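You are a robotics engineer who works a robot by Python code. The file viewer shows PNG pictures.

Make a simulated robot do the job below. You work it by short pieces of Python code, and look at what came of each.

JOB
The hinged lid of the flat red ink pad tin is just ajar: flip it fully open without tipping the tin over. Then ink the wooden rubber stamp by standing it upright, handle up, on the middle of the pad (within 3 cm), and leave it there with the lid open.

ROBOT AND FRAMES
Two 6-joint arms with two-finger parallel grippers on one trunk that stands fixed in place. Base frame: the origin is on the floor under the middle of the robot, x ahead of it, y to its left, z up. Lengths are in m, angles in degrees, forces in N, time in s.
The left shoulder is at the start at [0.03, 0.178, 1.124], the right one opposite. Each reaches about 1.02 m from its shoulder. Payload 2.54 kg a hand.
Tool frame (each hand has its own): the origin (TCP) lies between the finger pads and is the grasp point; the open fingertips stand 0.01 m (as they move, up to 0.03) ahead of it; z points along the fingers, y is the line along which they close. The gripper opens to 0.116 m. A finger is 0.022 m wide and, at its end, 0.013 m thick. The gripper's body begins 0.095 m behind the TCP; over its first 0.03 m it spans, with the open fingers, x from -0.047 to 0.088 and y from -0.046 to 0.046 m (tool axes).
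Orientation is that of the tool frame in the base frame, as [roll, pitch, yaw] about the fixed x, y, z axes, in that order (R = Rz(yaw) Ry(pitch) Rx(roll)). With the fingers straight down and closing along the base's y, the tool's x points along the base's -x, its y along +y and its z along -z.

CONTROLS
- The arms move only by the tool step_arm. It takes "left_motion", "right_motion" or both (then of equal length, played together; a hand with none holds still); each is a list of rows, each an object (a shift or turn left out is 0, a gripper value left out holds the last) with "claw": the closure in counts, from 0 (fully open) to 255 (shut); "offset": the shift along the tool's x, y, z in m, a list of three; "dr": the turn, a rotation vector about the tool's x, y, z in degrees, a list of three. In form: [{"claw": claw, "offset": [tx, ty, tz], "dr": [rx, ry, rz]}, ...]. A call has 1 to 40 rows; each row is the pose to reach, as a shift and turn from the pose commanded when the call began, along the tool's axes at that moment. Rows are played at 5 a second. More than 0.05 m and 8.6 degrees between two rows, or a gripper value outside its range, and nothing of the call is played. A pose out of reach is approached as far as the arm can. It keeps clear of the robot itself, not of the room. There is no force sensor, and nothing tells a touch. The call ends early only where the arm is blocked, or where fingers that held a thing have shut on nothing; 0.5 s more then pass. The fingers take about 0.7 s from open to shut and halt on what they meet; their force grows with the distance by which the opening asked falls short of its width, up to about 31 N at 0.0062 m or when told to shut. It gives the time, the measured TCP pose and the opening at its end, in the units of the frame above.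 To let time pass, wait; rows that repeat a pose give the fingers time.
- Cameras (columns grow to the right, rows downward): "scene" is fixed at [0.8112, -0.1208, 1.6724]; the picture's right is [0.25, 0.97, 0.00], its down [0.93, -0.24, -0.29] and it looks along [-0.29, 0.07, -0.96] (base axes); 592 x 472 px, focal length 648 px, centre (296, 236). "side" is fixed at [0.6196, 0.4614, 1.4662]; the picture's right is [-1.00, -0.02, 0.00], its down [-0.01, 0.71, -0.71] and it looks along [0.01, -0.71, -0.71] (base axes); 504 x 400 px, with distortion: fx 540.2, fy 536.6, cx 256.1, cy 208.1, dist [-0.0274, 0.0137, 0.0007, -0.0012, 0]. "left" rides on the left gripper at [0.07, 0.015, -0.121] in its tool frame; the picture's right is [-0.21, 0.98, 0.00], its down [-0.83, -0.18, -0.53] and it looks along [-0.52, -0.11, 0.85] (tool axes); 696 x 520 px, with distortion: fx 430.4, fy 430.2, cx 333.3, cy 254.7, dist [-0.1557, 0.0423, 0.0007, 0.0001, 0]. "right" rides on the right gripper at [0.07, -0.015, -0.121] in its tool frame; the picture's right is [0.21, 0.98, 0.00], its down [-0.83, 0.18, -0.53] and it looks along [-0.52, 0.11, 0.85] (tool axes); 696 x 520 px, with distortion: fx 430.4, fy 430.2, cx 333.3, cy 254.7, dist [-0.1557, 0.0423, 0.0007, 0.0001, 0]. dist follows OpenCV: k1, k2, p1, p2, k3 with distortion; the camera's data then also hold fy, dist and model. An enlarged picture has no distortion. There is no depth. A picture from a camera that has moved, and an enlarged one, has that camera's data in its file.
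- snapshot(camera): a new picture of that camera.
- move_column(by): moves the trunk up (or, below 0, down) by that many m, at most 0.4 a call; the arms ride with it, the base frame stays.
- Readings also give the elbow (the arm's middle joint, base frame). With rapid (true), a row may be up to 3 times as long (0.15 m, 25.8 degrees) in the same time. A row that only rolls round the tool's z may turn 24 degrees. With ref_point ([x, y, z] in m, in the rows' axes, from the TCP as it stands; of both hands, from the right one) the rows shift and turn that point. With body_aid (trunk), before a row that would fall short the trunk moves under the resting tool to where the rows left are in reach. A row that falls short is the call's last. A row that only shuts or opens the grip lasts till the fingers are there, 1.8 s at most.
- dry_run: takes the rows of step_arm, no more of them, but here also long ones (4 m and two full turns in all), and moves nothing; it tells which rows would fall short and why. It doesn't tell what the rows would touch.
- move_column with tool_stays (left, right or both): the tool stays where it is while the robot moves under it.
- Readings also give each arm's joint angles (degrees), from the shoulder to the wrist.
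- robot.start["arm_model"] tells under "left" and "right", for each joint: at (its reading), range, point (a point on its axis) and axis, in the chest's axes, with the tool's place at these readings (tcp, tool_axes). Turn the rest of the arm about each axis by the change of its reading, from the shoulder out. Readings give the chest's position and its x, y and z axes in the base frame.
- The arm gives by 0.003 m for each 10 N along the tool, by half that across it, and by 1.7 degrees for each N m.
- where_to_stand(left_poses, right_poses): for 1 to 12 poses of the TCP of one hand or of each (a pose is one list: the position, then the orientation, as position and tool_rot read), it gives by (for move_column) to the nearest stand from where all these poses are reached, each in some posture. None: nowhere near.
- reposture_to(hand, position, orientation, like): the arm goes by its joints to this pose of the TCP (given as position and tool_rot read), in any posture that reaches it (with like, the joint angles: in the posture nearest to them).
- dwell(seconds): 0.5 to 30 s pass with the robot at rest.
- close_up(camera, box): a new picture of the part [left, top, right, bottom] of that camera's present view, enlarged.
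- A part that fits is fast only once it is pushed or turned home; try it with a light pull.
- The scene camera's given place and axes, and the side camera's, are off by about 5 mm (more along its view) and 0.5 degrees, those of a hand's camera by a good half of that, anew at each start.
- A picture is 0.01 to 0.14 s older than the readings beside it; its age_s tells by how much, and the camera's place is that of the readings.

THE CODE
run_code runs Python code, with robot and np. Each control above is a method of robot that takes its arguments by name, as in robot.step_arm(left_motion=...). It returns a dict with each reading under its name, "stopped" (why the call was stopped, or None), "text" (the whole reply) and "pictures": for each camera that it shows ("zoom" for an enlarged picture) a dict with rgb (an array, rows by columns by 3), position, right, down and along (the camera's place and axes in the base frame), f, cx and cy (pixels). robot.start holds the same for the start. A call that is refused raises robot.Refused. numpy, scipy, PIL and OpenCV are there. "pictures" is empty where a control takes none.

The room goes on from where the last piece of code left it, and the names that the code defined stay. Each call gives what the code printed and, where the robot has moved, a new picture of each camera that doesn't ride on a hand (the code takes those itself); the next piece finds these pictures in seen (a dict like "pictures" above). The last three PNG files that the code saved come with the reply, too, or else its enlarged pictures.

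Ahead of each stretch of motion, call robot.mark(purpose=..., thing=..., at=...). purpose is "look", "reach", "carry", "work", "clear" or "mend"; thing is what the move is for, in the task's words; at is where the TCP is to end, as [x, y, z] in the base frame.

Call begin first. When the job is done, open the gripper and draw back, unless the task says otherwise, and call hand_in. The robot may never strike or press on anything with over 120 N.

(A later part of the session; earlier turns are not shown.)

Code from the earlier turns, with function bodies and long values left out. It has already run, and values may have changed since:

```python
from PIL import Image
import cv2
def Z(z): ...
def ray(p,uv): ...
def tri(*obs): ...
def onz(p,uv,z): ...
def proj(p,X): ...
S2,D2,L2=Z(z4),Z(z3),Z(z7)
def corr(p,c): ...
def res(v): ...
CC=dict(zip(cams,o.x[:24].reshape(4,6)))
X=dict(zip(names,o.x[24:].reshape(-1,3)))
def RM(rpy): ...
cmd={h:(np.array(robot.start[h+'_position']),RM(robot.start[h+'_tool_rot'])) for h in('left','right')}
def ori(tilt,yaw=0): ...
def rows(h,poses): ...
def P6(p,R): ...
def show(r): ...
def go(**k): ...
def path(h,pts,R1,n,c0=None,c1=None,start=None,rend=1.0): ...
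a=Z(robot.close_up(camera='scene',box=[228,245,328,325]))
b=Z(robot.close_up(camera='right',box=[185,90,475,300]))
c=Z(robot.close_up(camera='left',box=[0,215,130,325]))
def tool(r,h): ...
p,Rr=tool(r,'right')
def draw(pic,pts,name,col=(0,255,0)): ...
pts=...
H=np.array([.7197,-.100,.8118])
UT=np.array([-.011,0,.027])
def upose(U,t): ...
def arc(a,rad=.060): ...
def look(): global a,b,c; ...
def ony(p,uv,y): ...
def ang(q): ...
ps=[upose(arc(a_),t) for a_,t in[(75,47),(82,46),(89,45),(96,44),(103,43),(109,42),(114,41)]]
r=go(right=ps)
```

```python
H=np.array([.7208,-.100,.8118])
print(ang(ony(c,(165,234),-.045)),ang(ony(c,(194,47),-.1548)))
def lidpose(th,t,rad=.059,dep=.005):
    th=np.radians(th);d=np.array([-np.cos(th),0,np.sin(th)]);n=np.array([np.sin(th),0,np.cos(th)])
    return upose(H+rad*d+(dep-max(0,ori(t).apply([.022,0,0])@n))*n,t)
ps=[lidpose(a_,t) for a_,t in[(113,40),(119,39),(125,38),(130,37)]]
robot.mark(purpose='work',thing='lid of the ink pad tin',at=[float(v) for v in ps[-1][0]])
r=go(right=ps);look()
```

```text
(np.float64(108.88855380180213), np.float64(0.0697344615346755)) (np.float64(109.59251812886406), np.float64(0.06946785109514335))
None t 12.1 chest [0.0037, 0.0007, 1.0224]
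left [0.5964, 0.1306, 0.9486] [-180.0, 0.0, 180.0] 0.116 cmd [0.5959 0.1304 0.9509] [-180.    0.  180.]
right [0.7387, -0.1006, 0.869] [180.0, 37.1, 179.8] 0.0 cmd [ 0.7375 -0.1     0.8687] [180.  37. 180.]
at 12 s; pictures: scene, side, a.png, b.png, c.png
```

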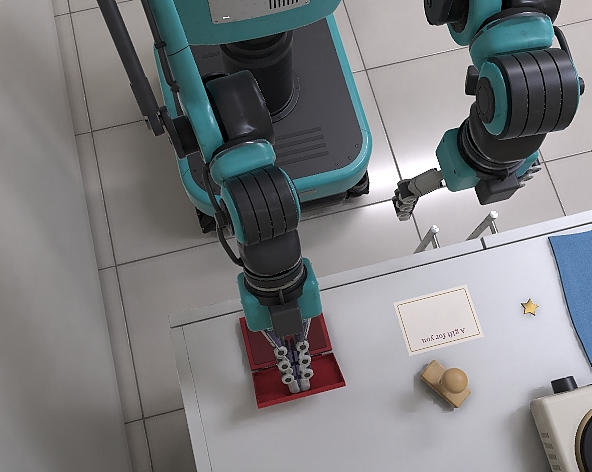

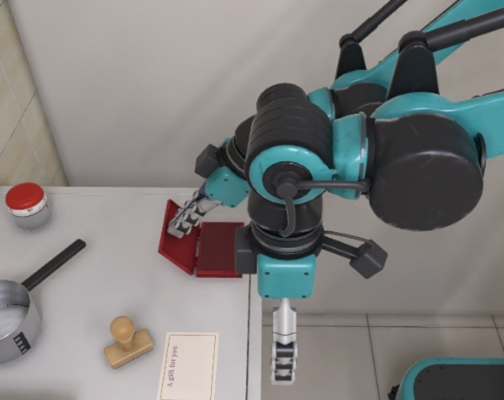

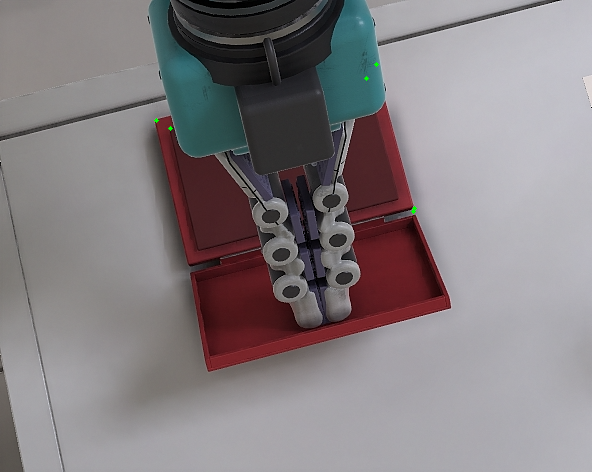

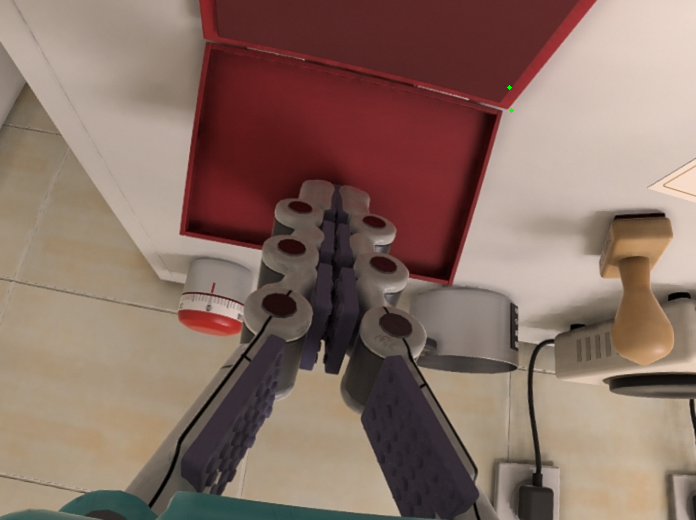

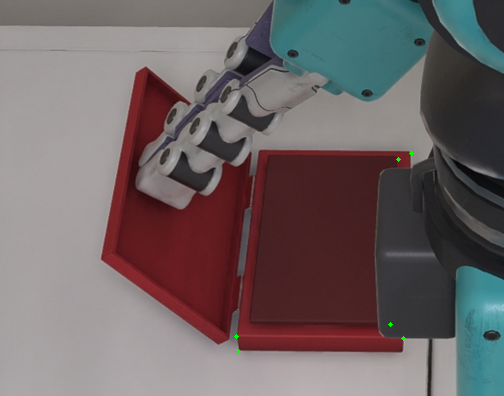

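```python
print(ang(ony(c,(114,252),-.045)),ang(ony(c,(146,66),-.1548)))
ps=[lidpose(a_,t,rad=.060) for a_,t in[(135,35.5),(142,33),(149,30.5),(154,29)]]
robot.mark(purpose='work',thing='lid of the ink pad tin',at=[float(v) for v in ps[-1][0]])
r=go(right=ps);look()
```

```text
(np.float64(129.42246829026328), np.float64(0.07025808281491852)) (np.float64(130.80755377281807), np.float64(0.07035045905242922))
None t 13.3 chest [0.0039, 0.0007, 1.0224]
left [0.5964, 0.1306, 0.9485] [-180.0, 0.0, 180.0] 0.116 cmd [0.5959 0.1304 0.9509] [-180.    0.  180.]
right [0.754, -0.1007, 0.8532] [-180.0, 29.4, 179.8] 0.0 cmd [ 0.7537 -0.1     0.8529] [180.  29. 180.]
at 13 s; pictures: scene, side, a.png, b.png, c.png
```

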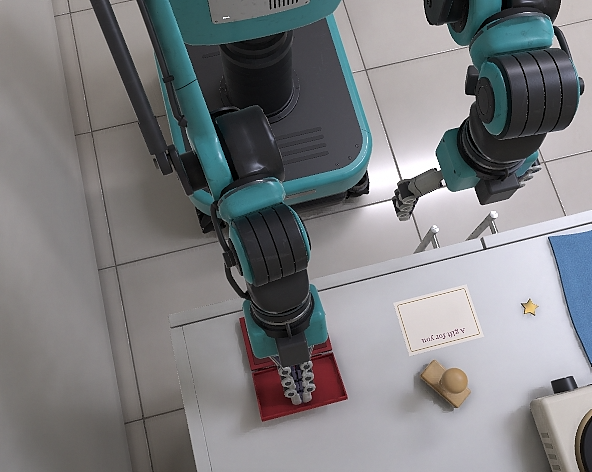

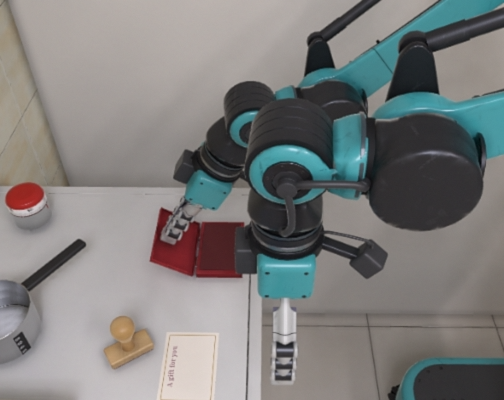

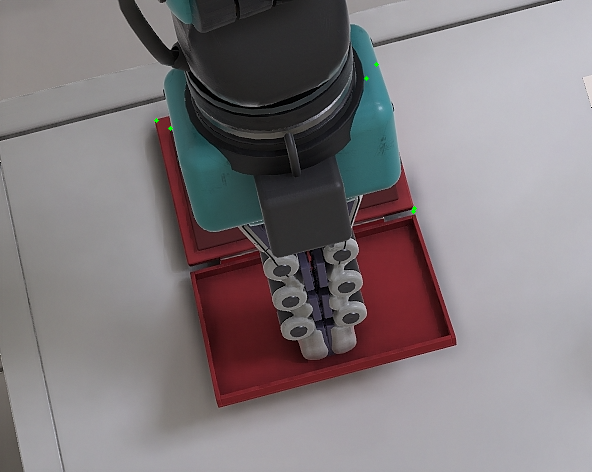

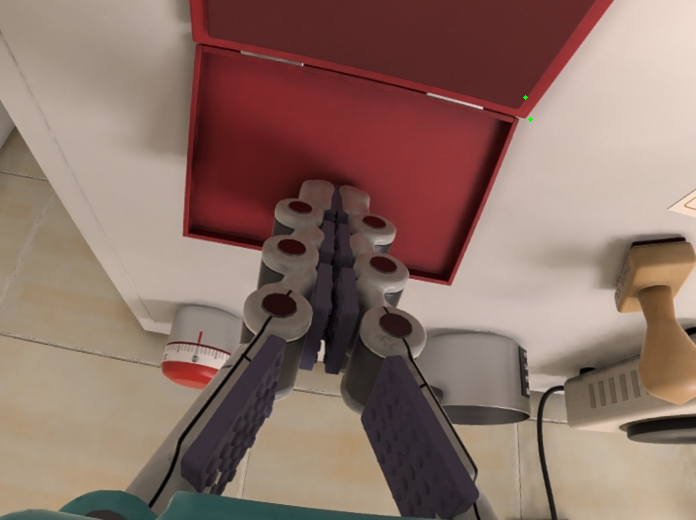

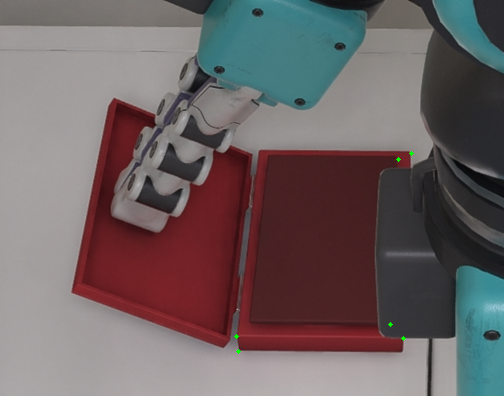

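```python
print(ang(ony(c,(78,281),-.045)),ang(ony(c,(113,98),-.1548)))
ps=[lidpose(a_,t,rad=.061) for a_,t in[(159,28),(166,26.5),(172,25),(177,24),(180.5,23.5)]]
robot.mark(purpose='work',thing='lid of the ink pad tin',at=[float(v) for v in ps[-1][0]])
r=go(right=ps);look()
```

```text
(np.float64(150.2860254885761), np.float64(0.07127396896771405)) (np.float64(152.78889148484174), np.float64(0.07122366184290442))
None t 14.7 chest [0.0039, 0.0007, 1.0224]
left [0.5963, 0.1307, 0.9486] [-180.0, 0.0, 180.0] 0.116 cmd [0.5959 0.1304 0.9509] [-180.    0.  180.]
right [0.7606, -0.1006, 0.8358] [-179.9, 23.7, 179.8] 0.0 cmd [ 0.761  -0.1     0.8356] [180.   23.5 180. ]
at 15 s; pictures: scene, side, a.png, b.png, c.png
```

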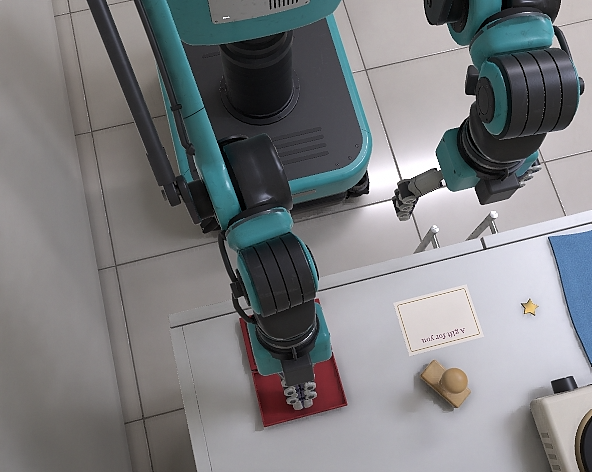

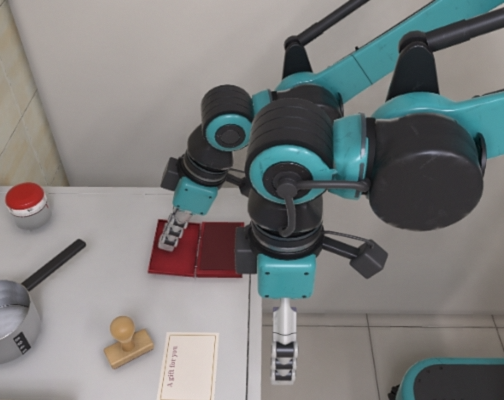

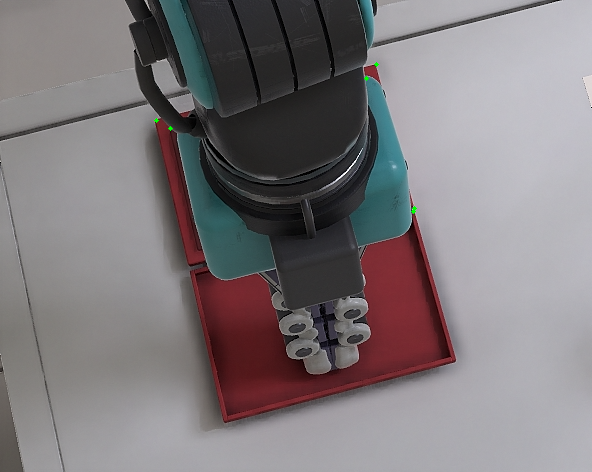

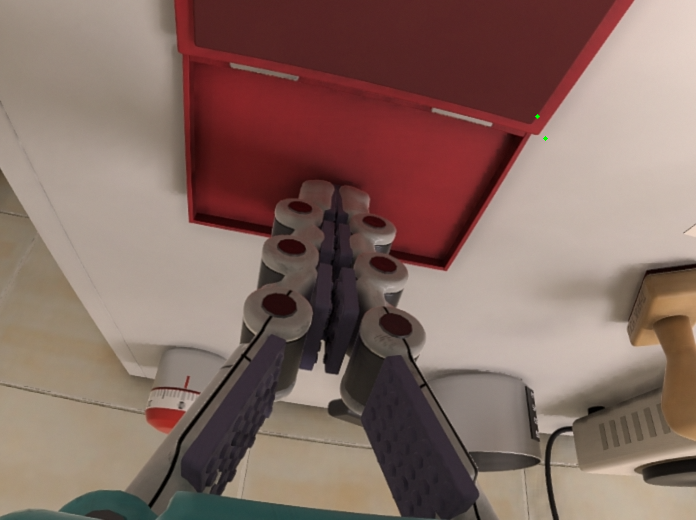

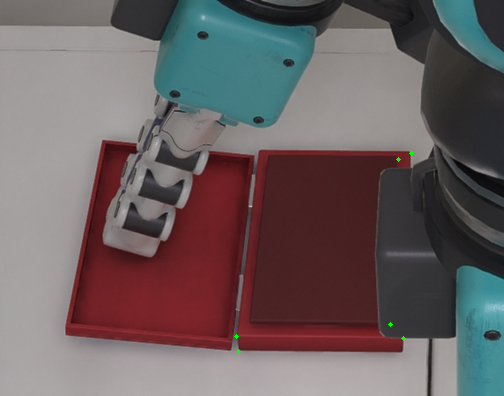

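```python
print(ang(ony(c,(67,324),-.045)),ang(ony(c,(103,141),-.1548)))
print(tri((a,(455,359)),(c,(67,324))),tri((a,(223,418)),(c,(103,141))),tri((a,(412,208)),(c,(239,336))),tri((a,(189,265)),(c,(259,151))))
e=corr(Z(robot.close_up(camera='side',box=[142,235,222,295])),CC['d'])
Image.fromarray(e['rgb']).resize((1008,792)).save('a.png')
g=corr(Z(robot.close_up(camera='left',box=[260,325,410,445])),CC['l'])
draw(g,[X[n] for n in('knob','c1','c2','c3','c4')],'b.png')
for pic,w_ in((S2,167),(D2,122),(L2,169)):print(w_/pic['f']*((X['knob']-pic['position'])@pic['along']))
```

```text
(np.float64(174.7721359636614), np.float64(0.07081710242041692)) (np.float64(176.82176826901159), np.float64(0.07164741935380241))
(array([ 0.7913, -0.0453,  0.818 ]), [0.0001, 0.0001]) (array([ 0.7913, -0.1543,  0.8166]), [0.0009, 0.0009]) (array([ 0.7189, -0.0459,  0.8106]), [0.0002, 0.0002]) (array([ 0.7195, -0.1543,  0.8111]), [0.0002, 0.0002])
0.032448527473216256
0.032217790000926415
0.03132467194796414
at 15 s; pictures: a.png, b.png
```

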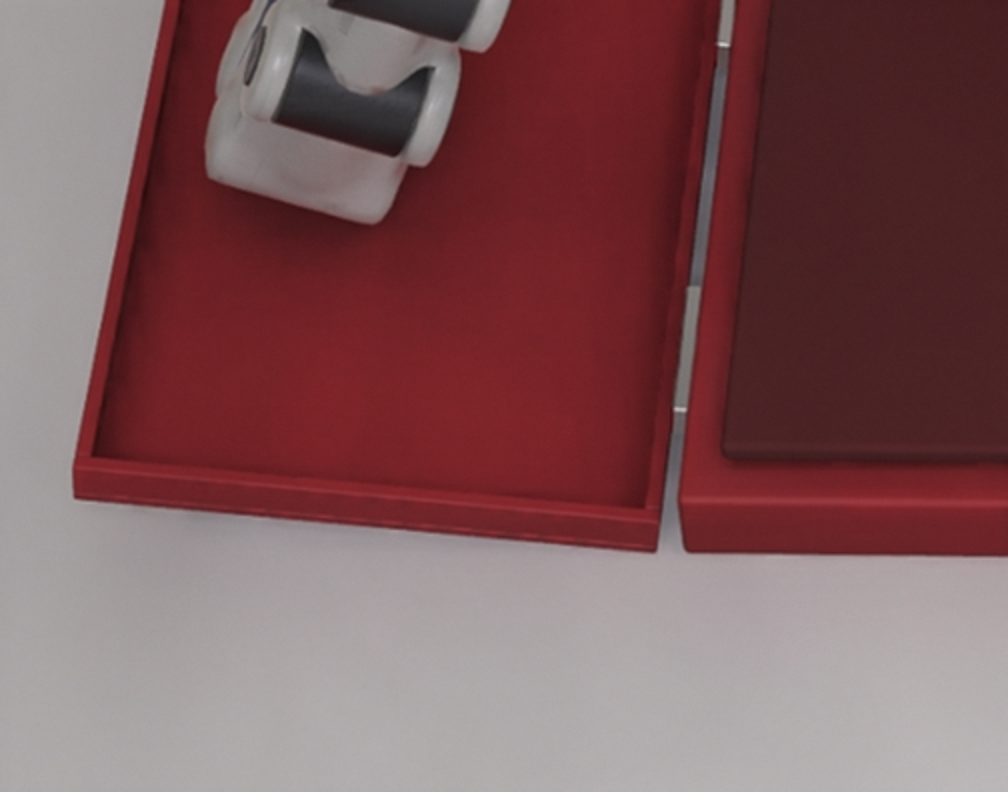

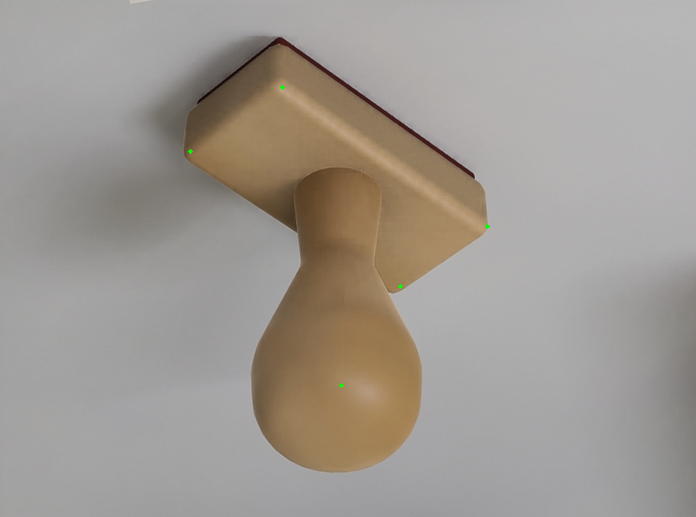

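```python
p0,R0=cmd['right']
ps=[(p0+[0,0,-.003],R0,255),(p0+[0,0,-.005],R0,255)]
robot.mark(purpose='work',thing='lid of the ink pad tin',at=[float(v) for v in ps[-1][0]])
r=go(right=ps)
e=corr(Z(robot.close_up(camera='side',box=[142,215,242,295])),CC['d']);Image.fromarray(e['rgb']).resize((1008,792)).save('a.png')
tgt=[.50,-.30,.95]
robot.mark(purpose='clear',thing='lid of the ink pad tin',at=tgt)
ps=path('right',[[.755,-.10,.94],[.62,-.24,.95],tgt],ori(10),16)
ps=[(p,R,255*np.clip(1-(i-4)/7,0,1)) for i,(p,R,_) in enumerate(ps)]
r=go(right=ps)
e=corr(Z(robot.close_up(camera='side',box=[142,215,242,295])),CC['d']);Image.fromarray(e['rgb']).resize((1008,792)).save('b.png')
a=corr(Z(robot.close_up(camera='scene',box=[205,275,375,445])),CC['s']);draw(a,[X[n] for n in('bFLt','bFRt','pFL','pFR')]+[[.6837,-.0998,.8135]],'c.png')
```

```text
None t 15.5 chest [0.0039, 0.0007, 1.0224]
left [0.5964, 0.1307, 0.9486] [-180.0, 0.0, 180.0] 0.116 cmd [0.5959 0.1304 0.9509] [-180.    0.  180.]
right [0.7622, -0.1012, 0.8314] [-179.9, 23.6, 179.8] 0.0 cmd [ 0.761  -0.1     0.8306] [180.   23.5 180. ]
None t 19.8 chest [0.0039, -0.0003, 1.0223]
left [0.5975, 0.1294, 0.9493] [179.9, 0.0, 180.0] 0.116 cmd [0.5959 0.1304 0.9509] [-180.    0.  180.]
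right [0.5007, -0.3008, 0.951] [179.8, 10.3, -179.9] 0.1161 cmd [ 0.5  -0.3   0.95] [180.  10. 180.]
at 20 s; pictures: scene, side, a.png, b.png, c.png
```

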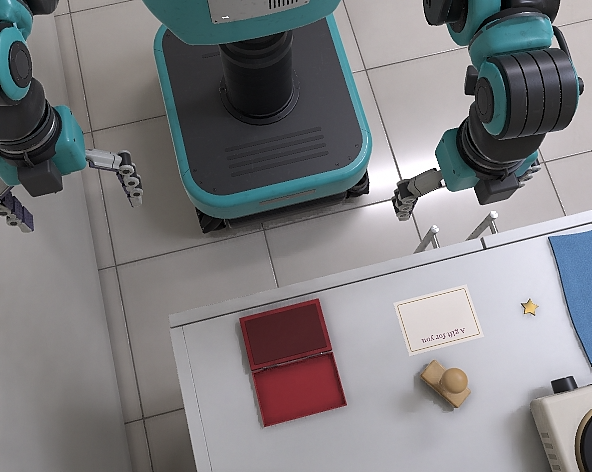

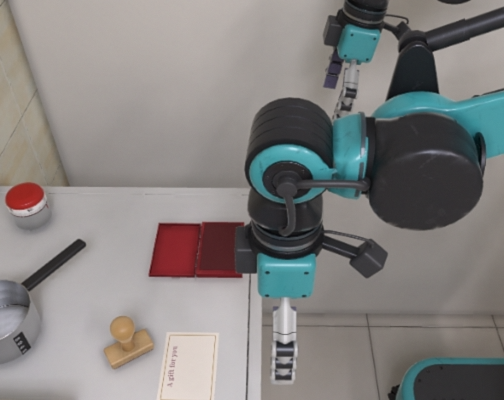

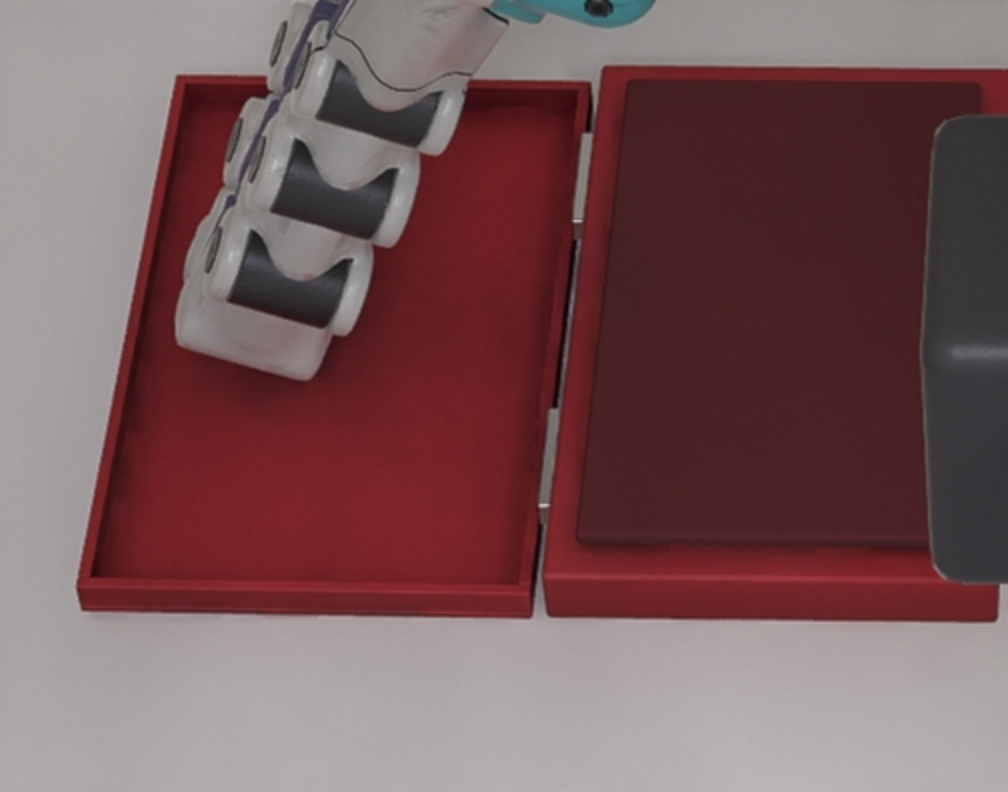

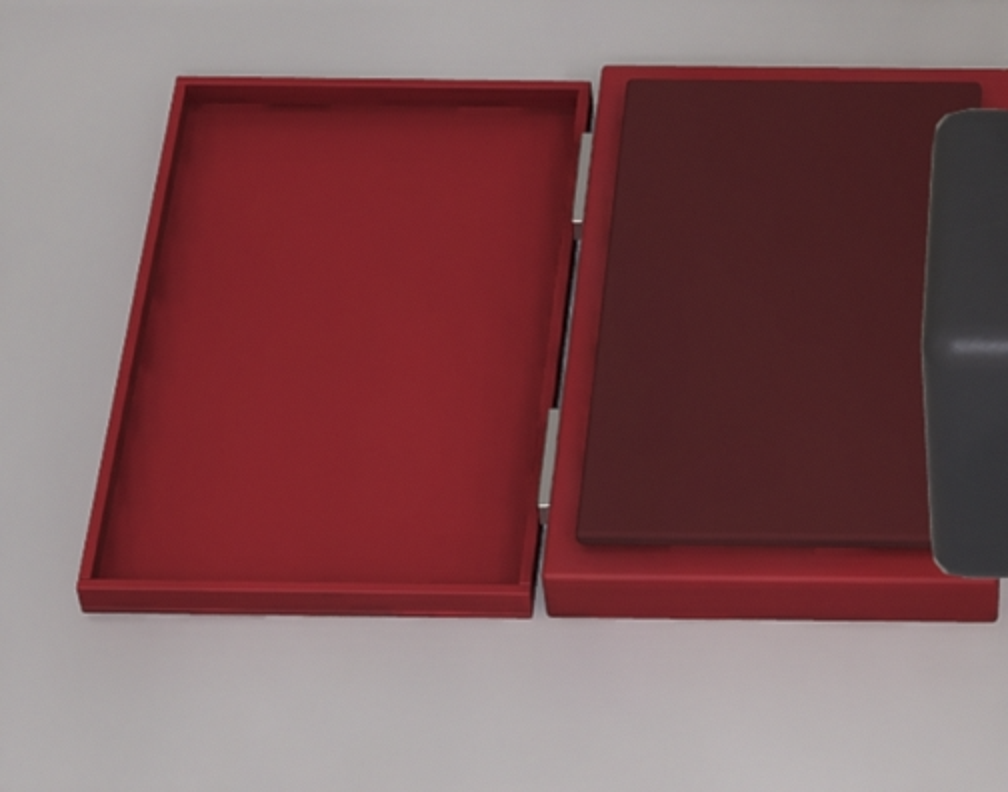

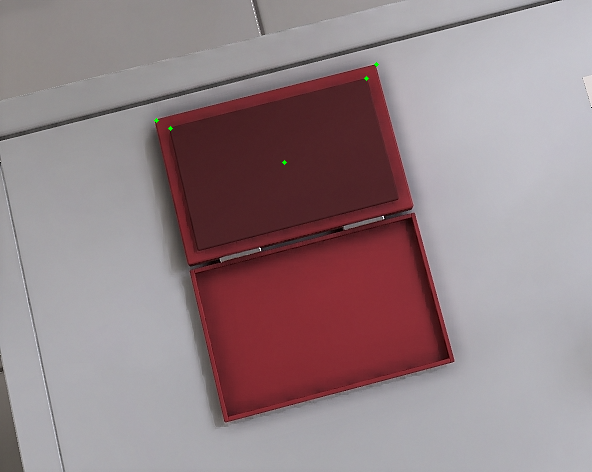

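```python
K=np.array([.7975,.0848,.862]);Rg=ori(18,-42);zg=Rg.apply([0,0,1])
G=K-.012*zg;pre=G-.045*zg
robot.mark(purpose='reach',thing='wooden rubber stamp',at=[float(v) for v in G])
r=go(left=path('left',[pre-.05*zg+[-.02,0,0],pre],Rg,13,0,105))
a=corr(Z(robot.close_up(camera='side',box=[70,270,200,385])),CC['d']);b=robot.snapshot(camera='left')['pictures']['left']
p,Rr=tool(r,'left')
draw(a,[K],'a.png');draw(b,[K]+[p+Rr.apply([0,y*r['left_grip_width']/2,.012]) for y in(-1,0,1)],'b.png')
```

```text
None t 23.6 chest [0.0044, -0.0002, 1.0223]
left [0.784, 0.0976, 0.9153] [-179.9, 17.9, 138.1] 0.068 cmd [0.7844 0.0966 0.9162] [180.  18. 138.]
right [0.5005, -0.3006, 0.9518] [179.8, 10.3, -179.9] 0.1161 cmd [ 0.5  -0.3   0.95] [180.  10. 180.]
at 24 s; pictures: scene, side, a.png, b.png
```

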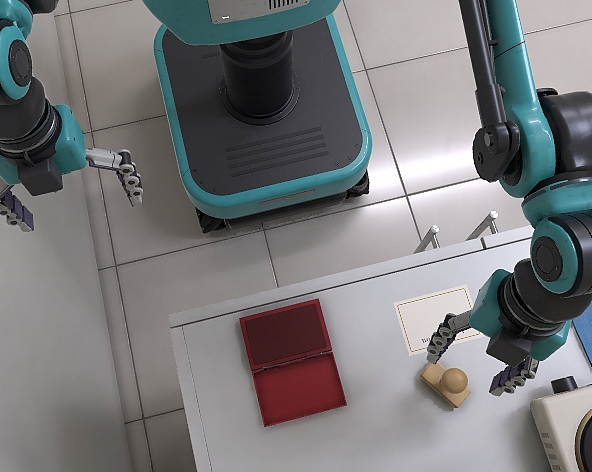

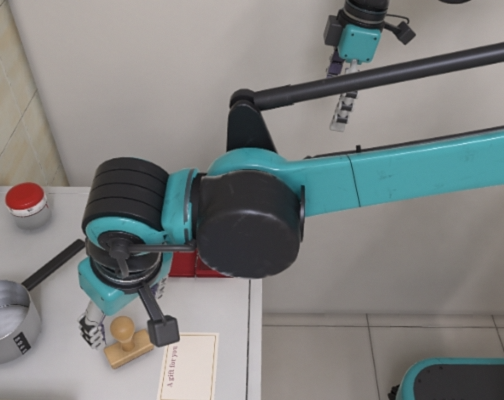

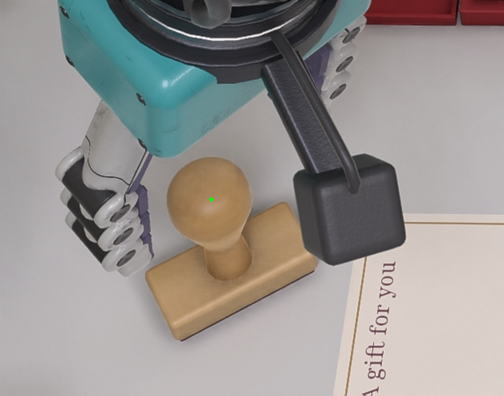

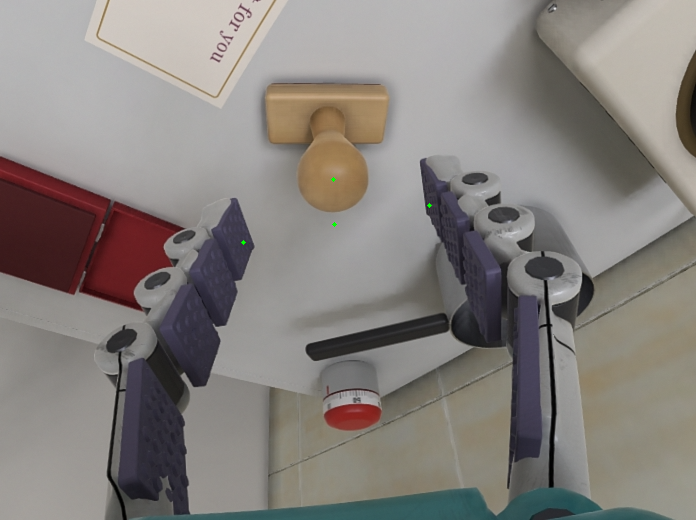

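```python
ps=path('left',[G],Rg,6,105,105)+[(G,Rg,255)]
r=go(left=ps)
a=corr(Z(robot.close_up(camera='scene',box=[395,320,515,420])),CC['s']);b0=Z(robot.close_up(camera='left',box=[200,70,480,290]))
draw(a,[K],'a.png');draw(b0,[K],'b.png');rg=r
```

```text
None t 26.3 chest [0.0043, -0.0004, 1.0223]
left [0.7946, 0.0869, 0.8741] [-179.8, 17.8, 138.0] 0.0305 cmd [0.7947 0.0873 0.8734] [180.  18. 138.]
right [0.5005, -0.3008, 0.9518] [179.8, 10.3, -179.9] 0.1161 cmd [ 0.5  -0.3   0.95] [180.  10. 180.]
at 26 s; pictures: scene, side, a.png, b.png
```

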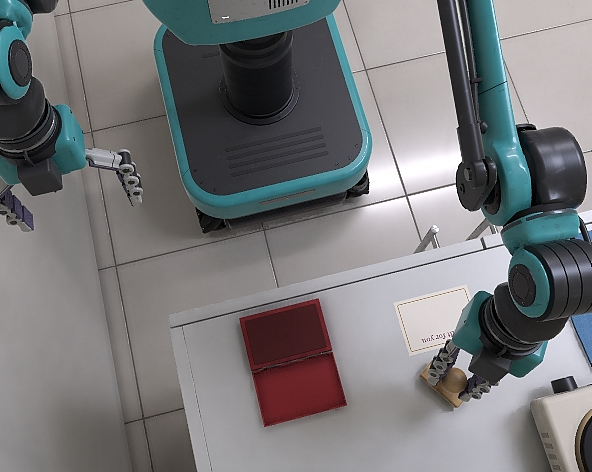

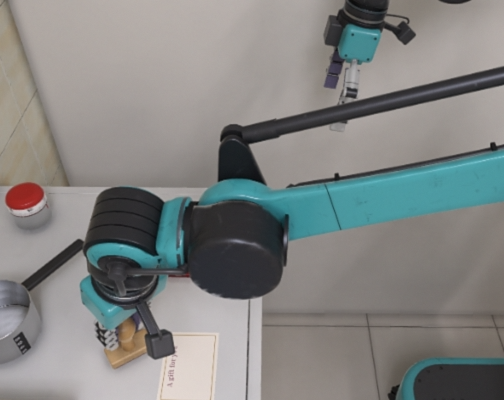

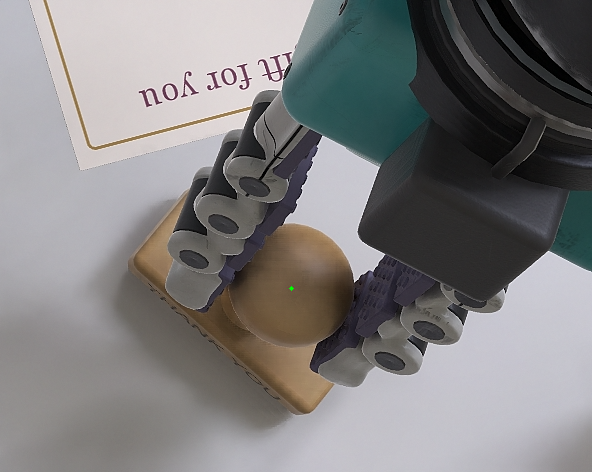

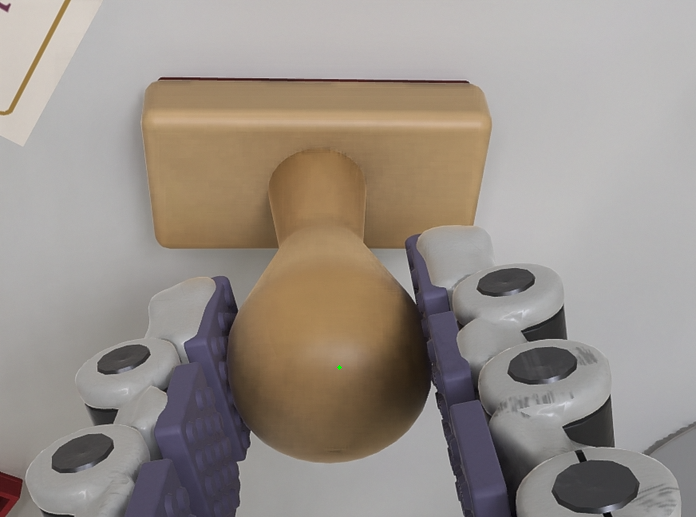

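```python
Rp=ori(18,-42+55.5);zp=Rp.apply([0,0,1])
PAD=np.array([.6837,-.0998,.8135]);Kp=np.array([PAD[0],PAD[1],K[2]+.013]);Gp=Kp-.012*zp
robot.mark(purpose='carry',thing='wooden rubber stamp',at=[float(v) for v in Gp])
r=go(left=path('left',[G+[0,0,.075],Gp+[0,0,.075],Gp+[0,0,.018]],Rp,17))
a=corr(Z(robot.close_up(camera='right',box=[300,200,560,400])),CC['r']);b=Z(robot.close_up(camera='left',box=[200,70,480,290]));c=robot.snapshot(camera='left')['pictures']['left']
draw(a,[PAD],'a.png');draw(b,[PAD],'b.png');draw(c,[PAD],'c.png')
```

```text
None t 30.1 chest [0.0037, -0.0009, 1.0225]
left [0.681, -0.1005, 0.9036] [179.7, 17.8, -166.7] 0.0305 cmd [ 0.6801 -0.1007  0.9044] [-180.    18.  -166.5]
right [0.5007, -0.3011, 0.9516] [179.8, 10.3, -179.9] 0.1161 cmd [ 0.5  -0.3   0.95] [180.  10. 180.]
at 30 s; pictures: scene, side, a.png, b.png, c.png
```

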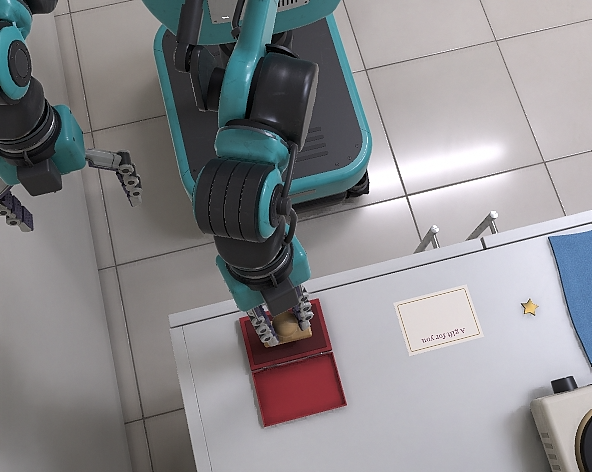

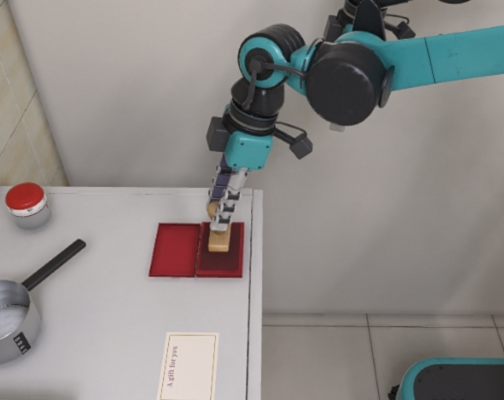

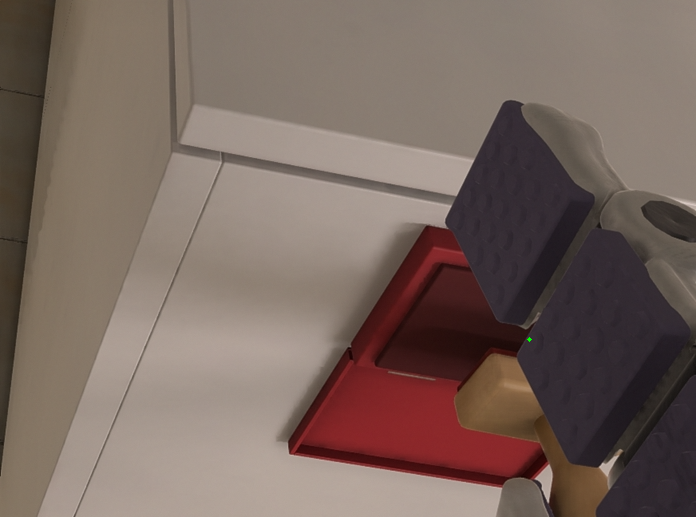

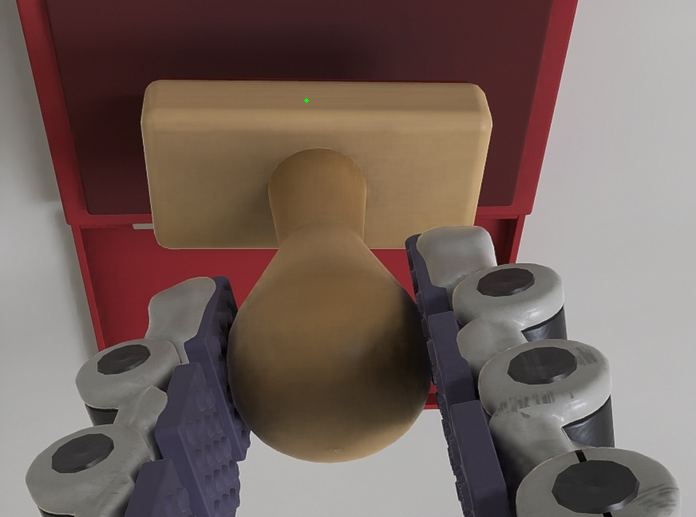

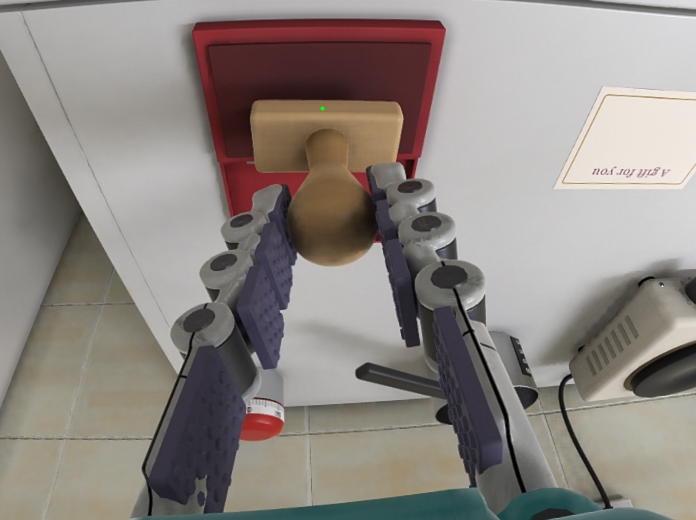

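```python
r=go(left=path('left',[Gp],Rp,5))
a=corr(Z(robot.close_up(camera='side',box=[170,200,270,285])),CC['d']);b=Z(robot.close_up(camera='left',box=[200,70,480,290]));c=Z(robot.close_up(camera='right',box=[420,280,550,390]))
draw(a,[PAD],'a.png');draw(b,[PAD],'b.png');draw(c,[],'c.png')
```

```text
None t 31.5 chest [0.0035, -0.0009, 1.0225]
left [0.6807, -0.1001, 0.8879] [179.8, 17.8, -166.7] 0.0305 cmd [ 0.6801 -0.1007  0.8864] [-180.    18.  -166.5]
right [0.5005, -0.3011, 0.9517] [179.8, 10.3, -179.9] 0.1161 cmd [ 0.5  -0.3   0.95] [180.  10. 180.]
at 32 s; pictures: scene, side, a.png, b.png, c.png
```

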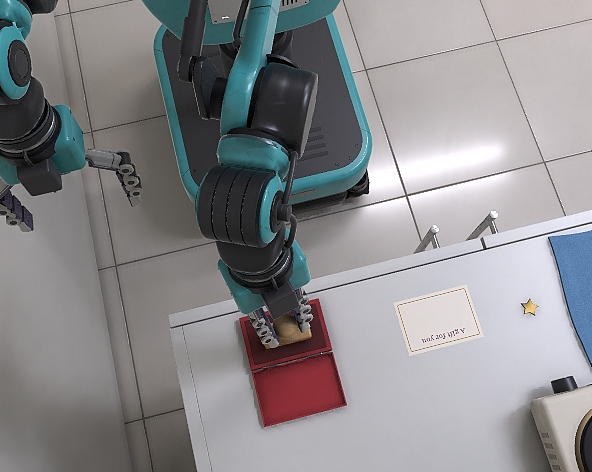

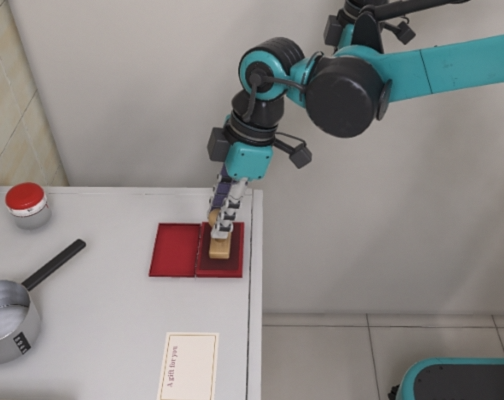

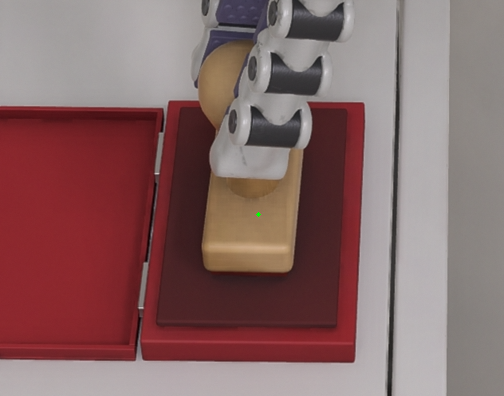

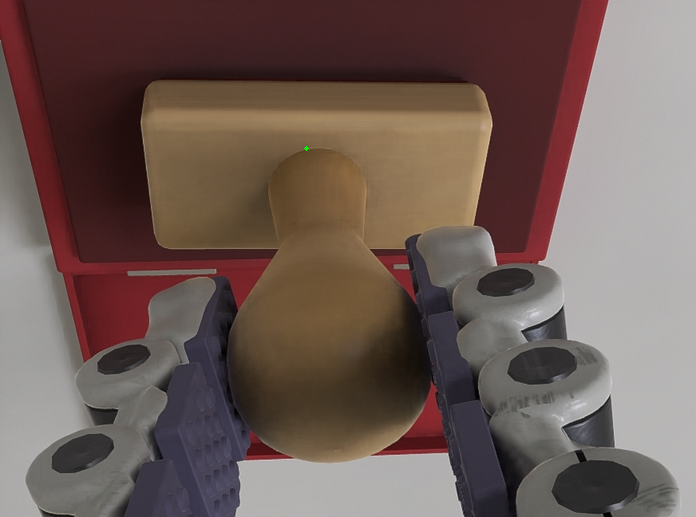

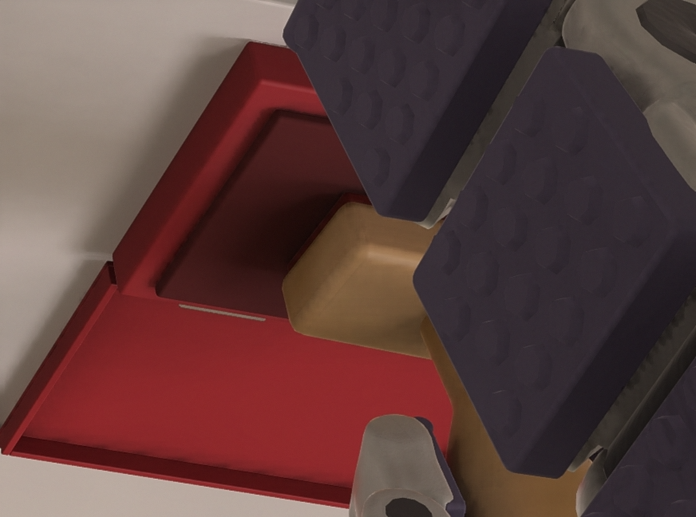

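```python
tgt=[.60,.06,.96]
robot.mark(purpose='clear',thing='wooden rubber stamp',at=tgt)
ps=[(Gp,Rp,110)]+path('left',[Gp-.085*zp,[.645,-.08,.965],tgt],ori(12,0),14,110,0)
r=go(left=ps)
a=corr(Z(robot.close_up(camera='scene',box=[205,275,375,445])),CC['s']);c=corr(Z(robot.close_up(camera='side',box=[140,190,260,290])),CC['d'])
draw(a,[Kp],'a.png');draw(c,[Kp],'b.png')
```

```text
None t 35.7 chest [0.0033, -0.0004, 1.0225]
left [0.5996, 0.0597, 0.9576] [179.7, 11.9, -179.9] 0.1144 cmd [0.6  0.06 0.96] [180.  12. 180.]
right [0.4999, -0.3012, 0.9506] [179.8, 10.3, -179.9] 0.1161 cmd [ 0.5  -0.3   0.95] [180.  10. 180.]
at 36 s; pictures: scene, side, a.png, b.png
```

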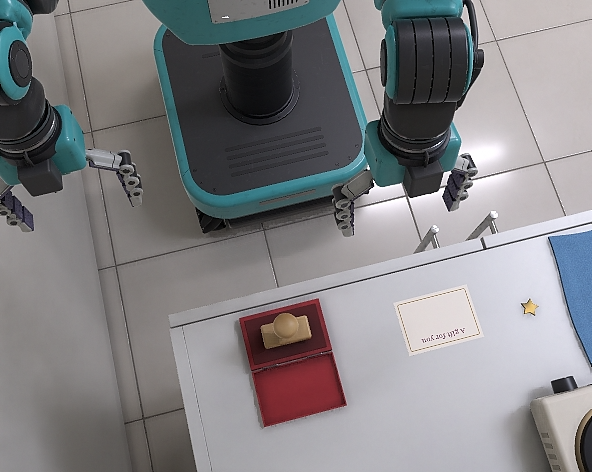

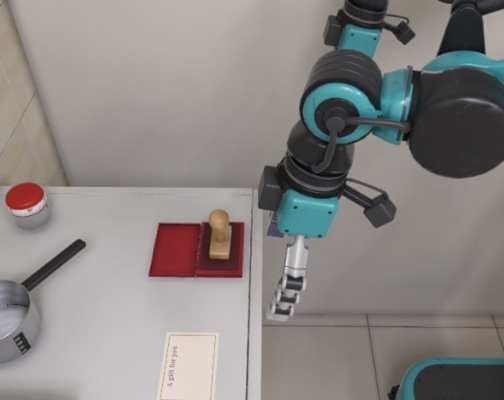

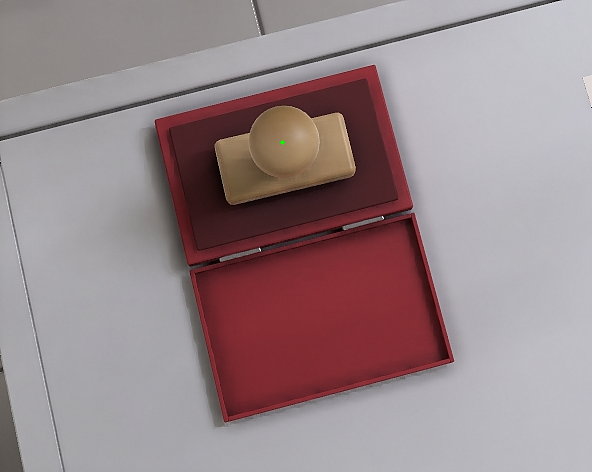

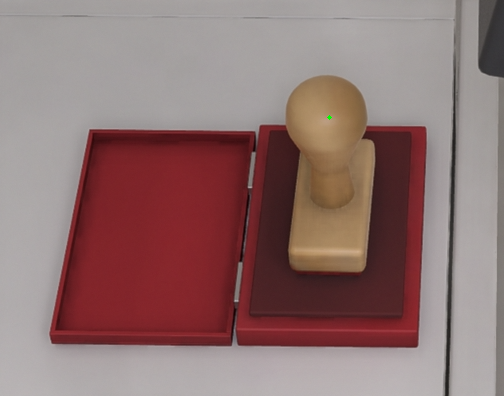

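Request:
hand_in()

```text
Handed in.
```

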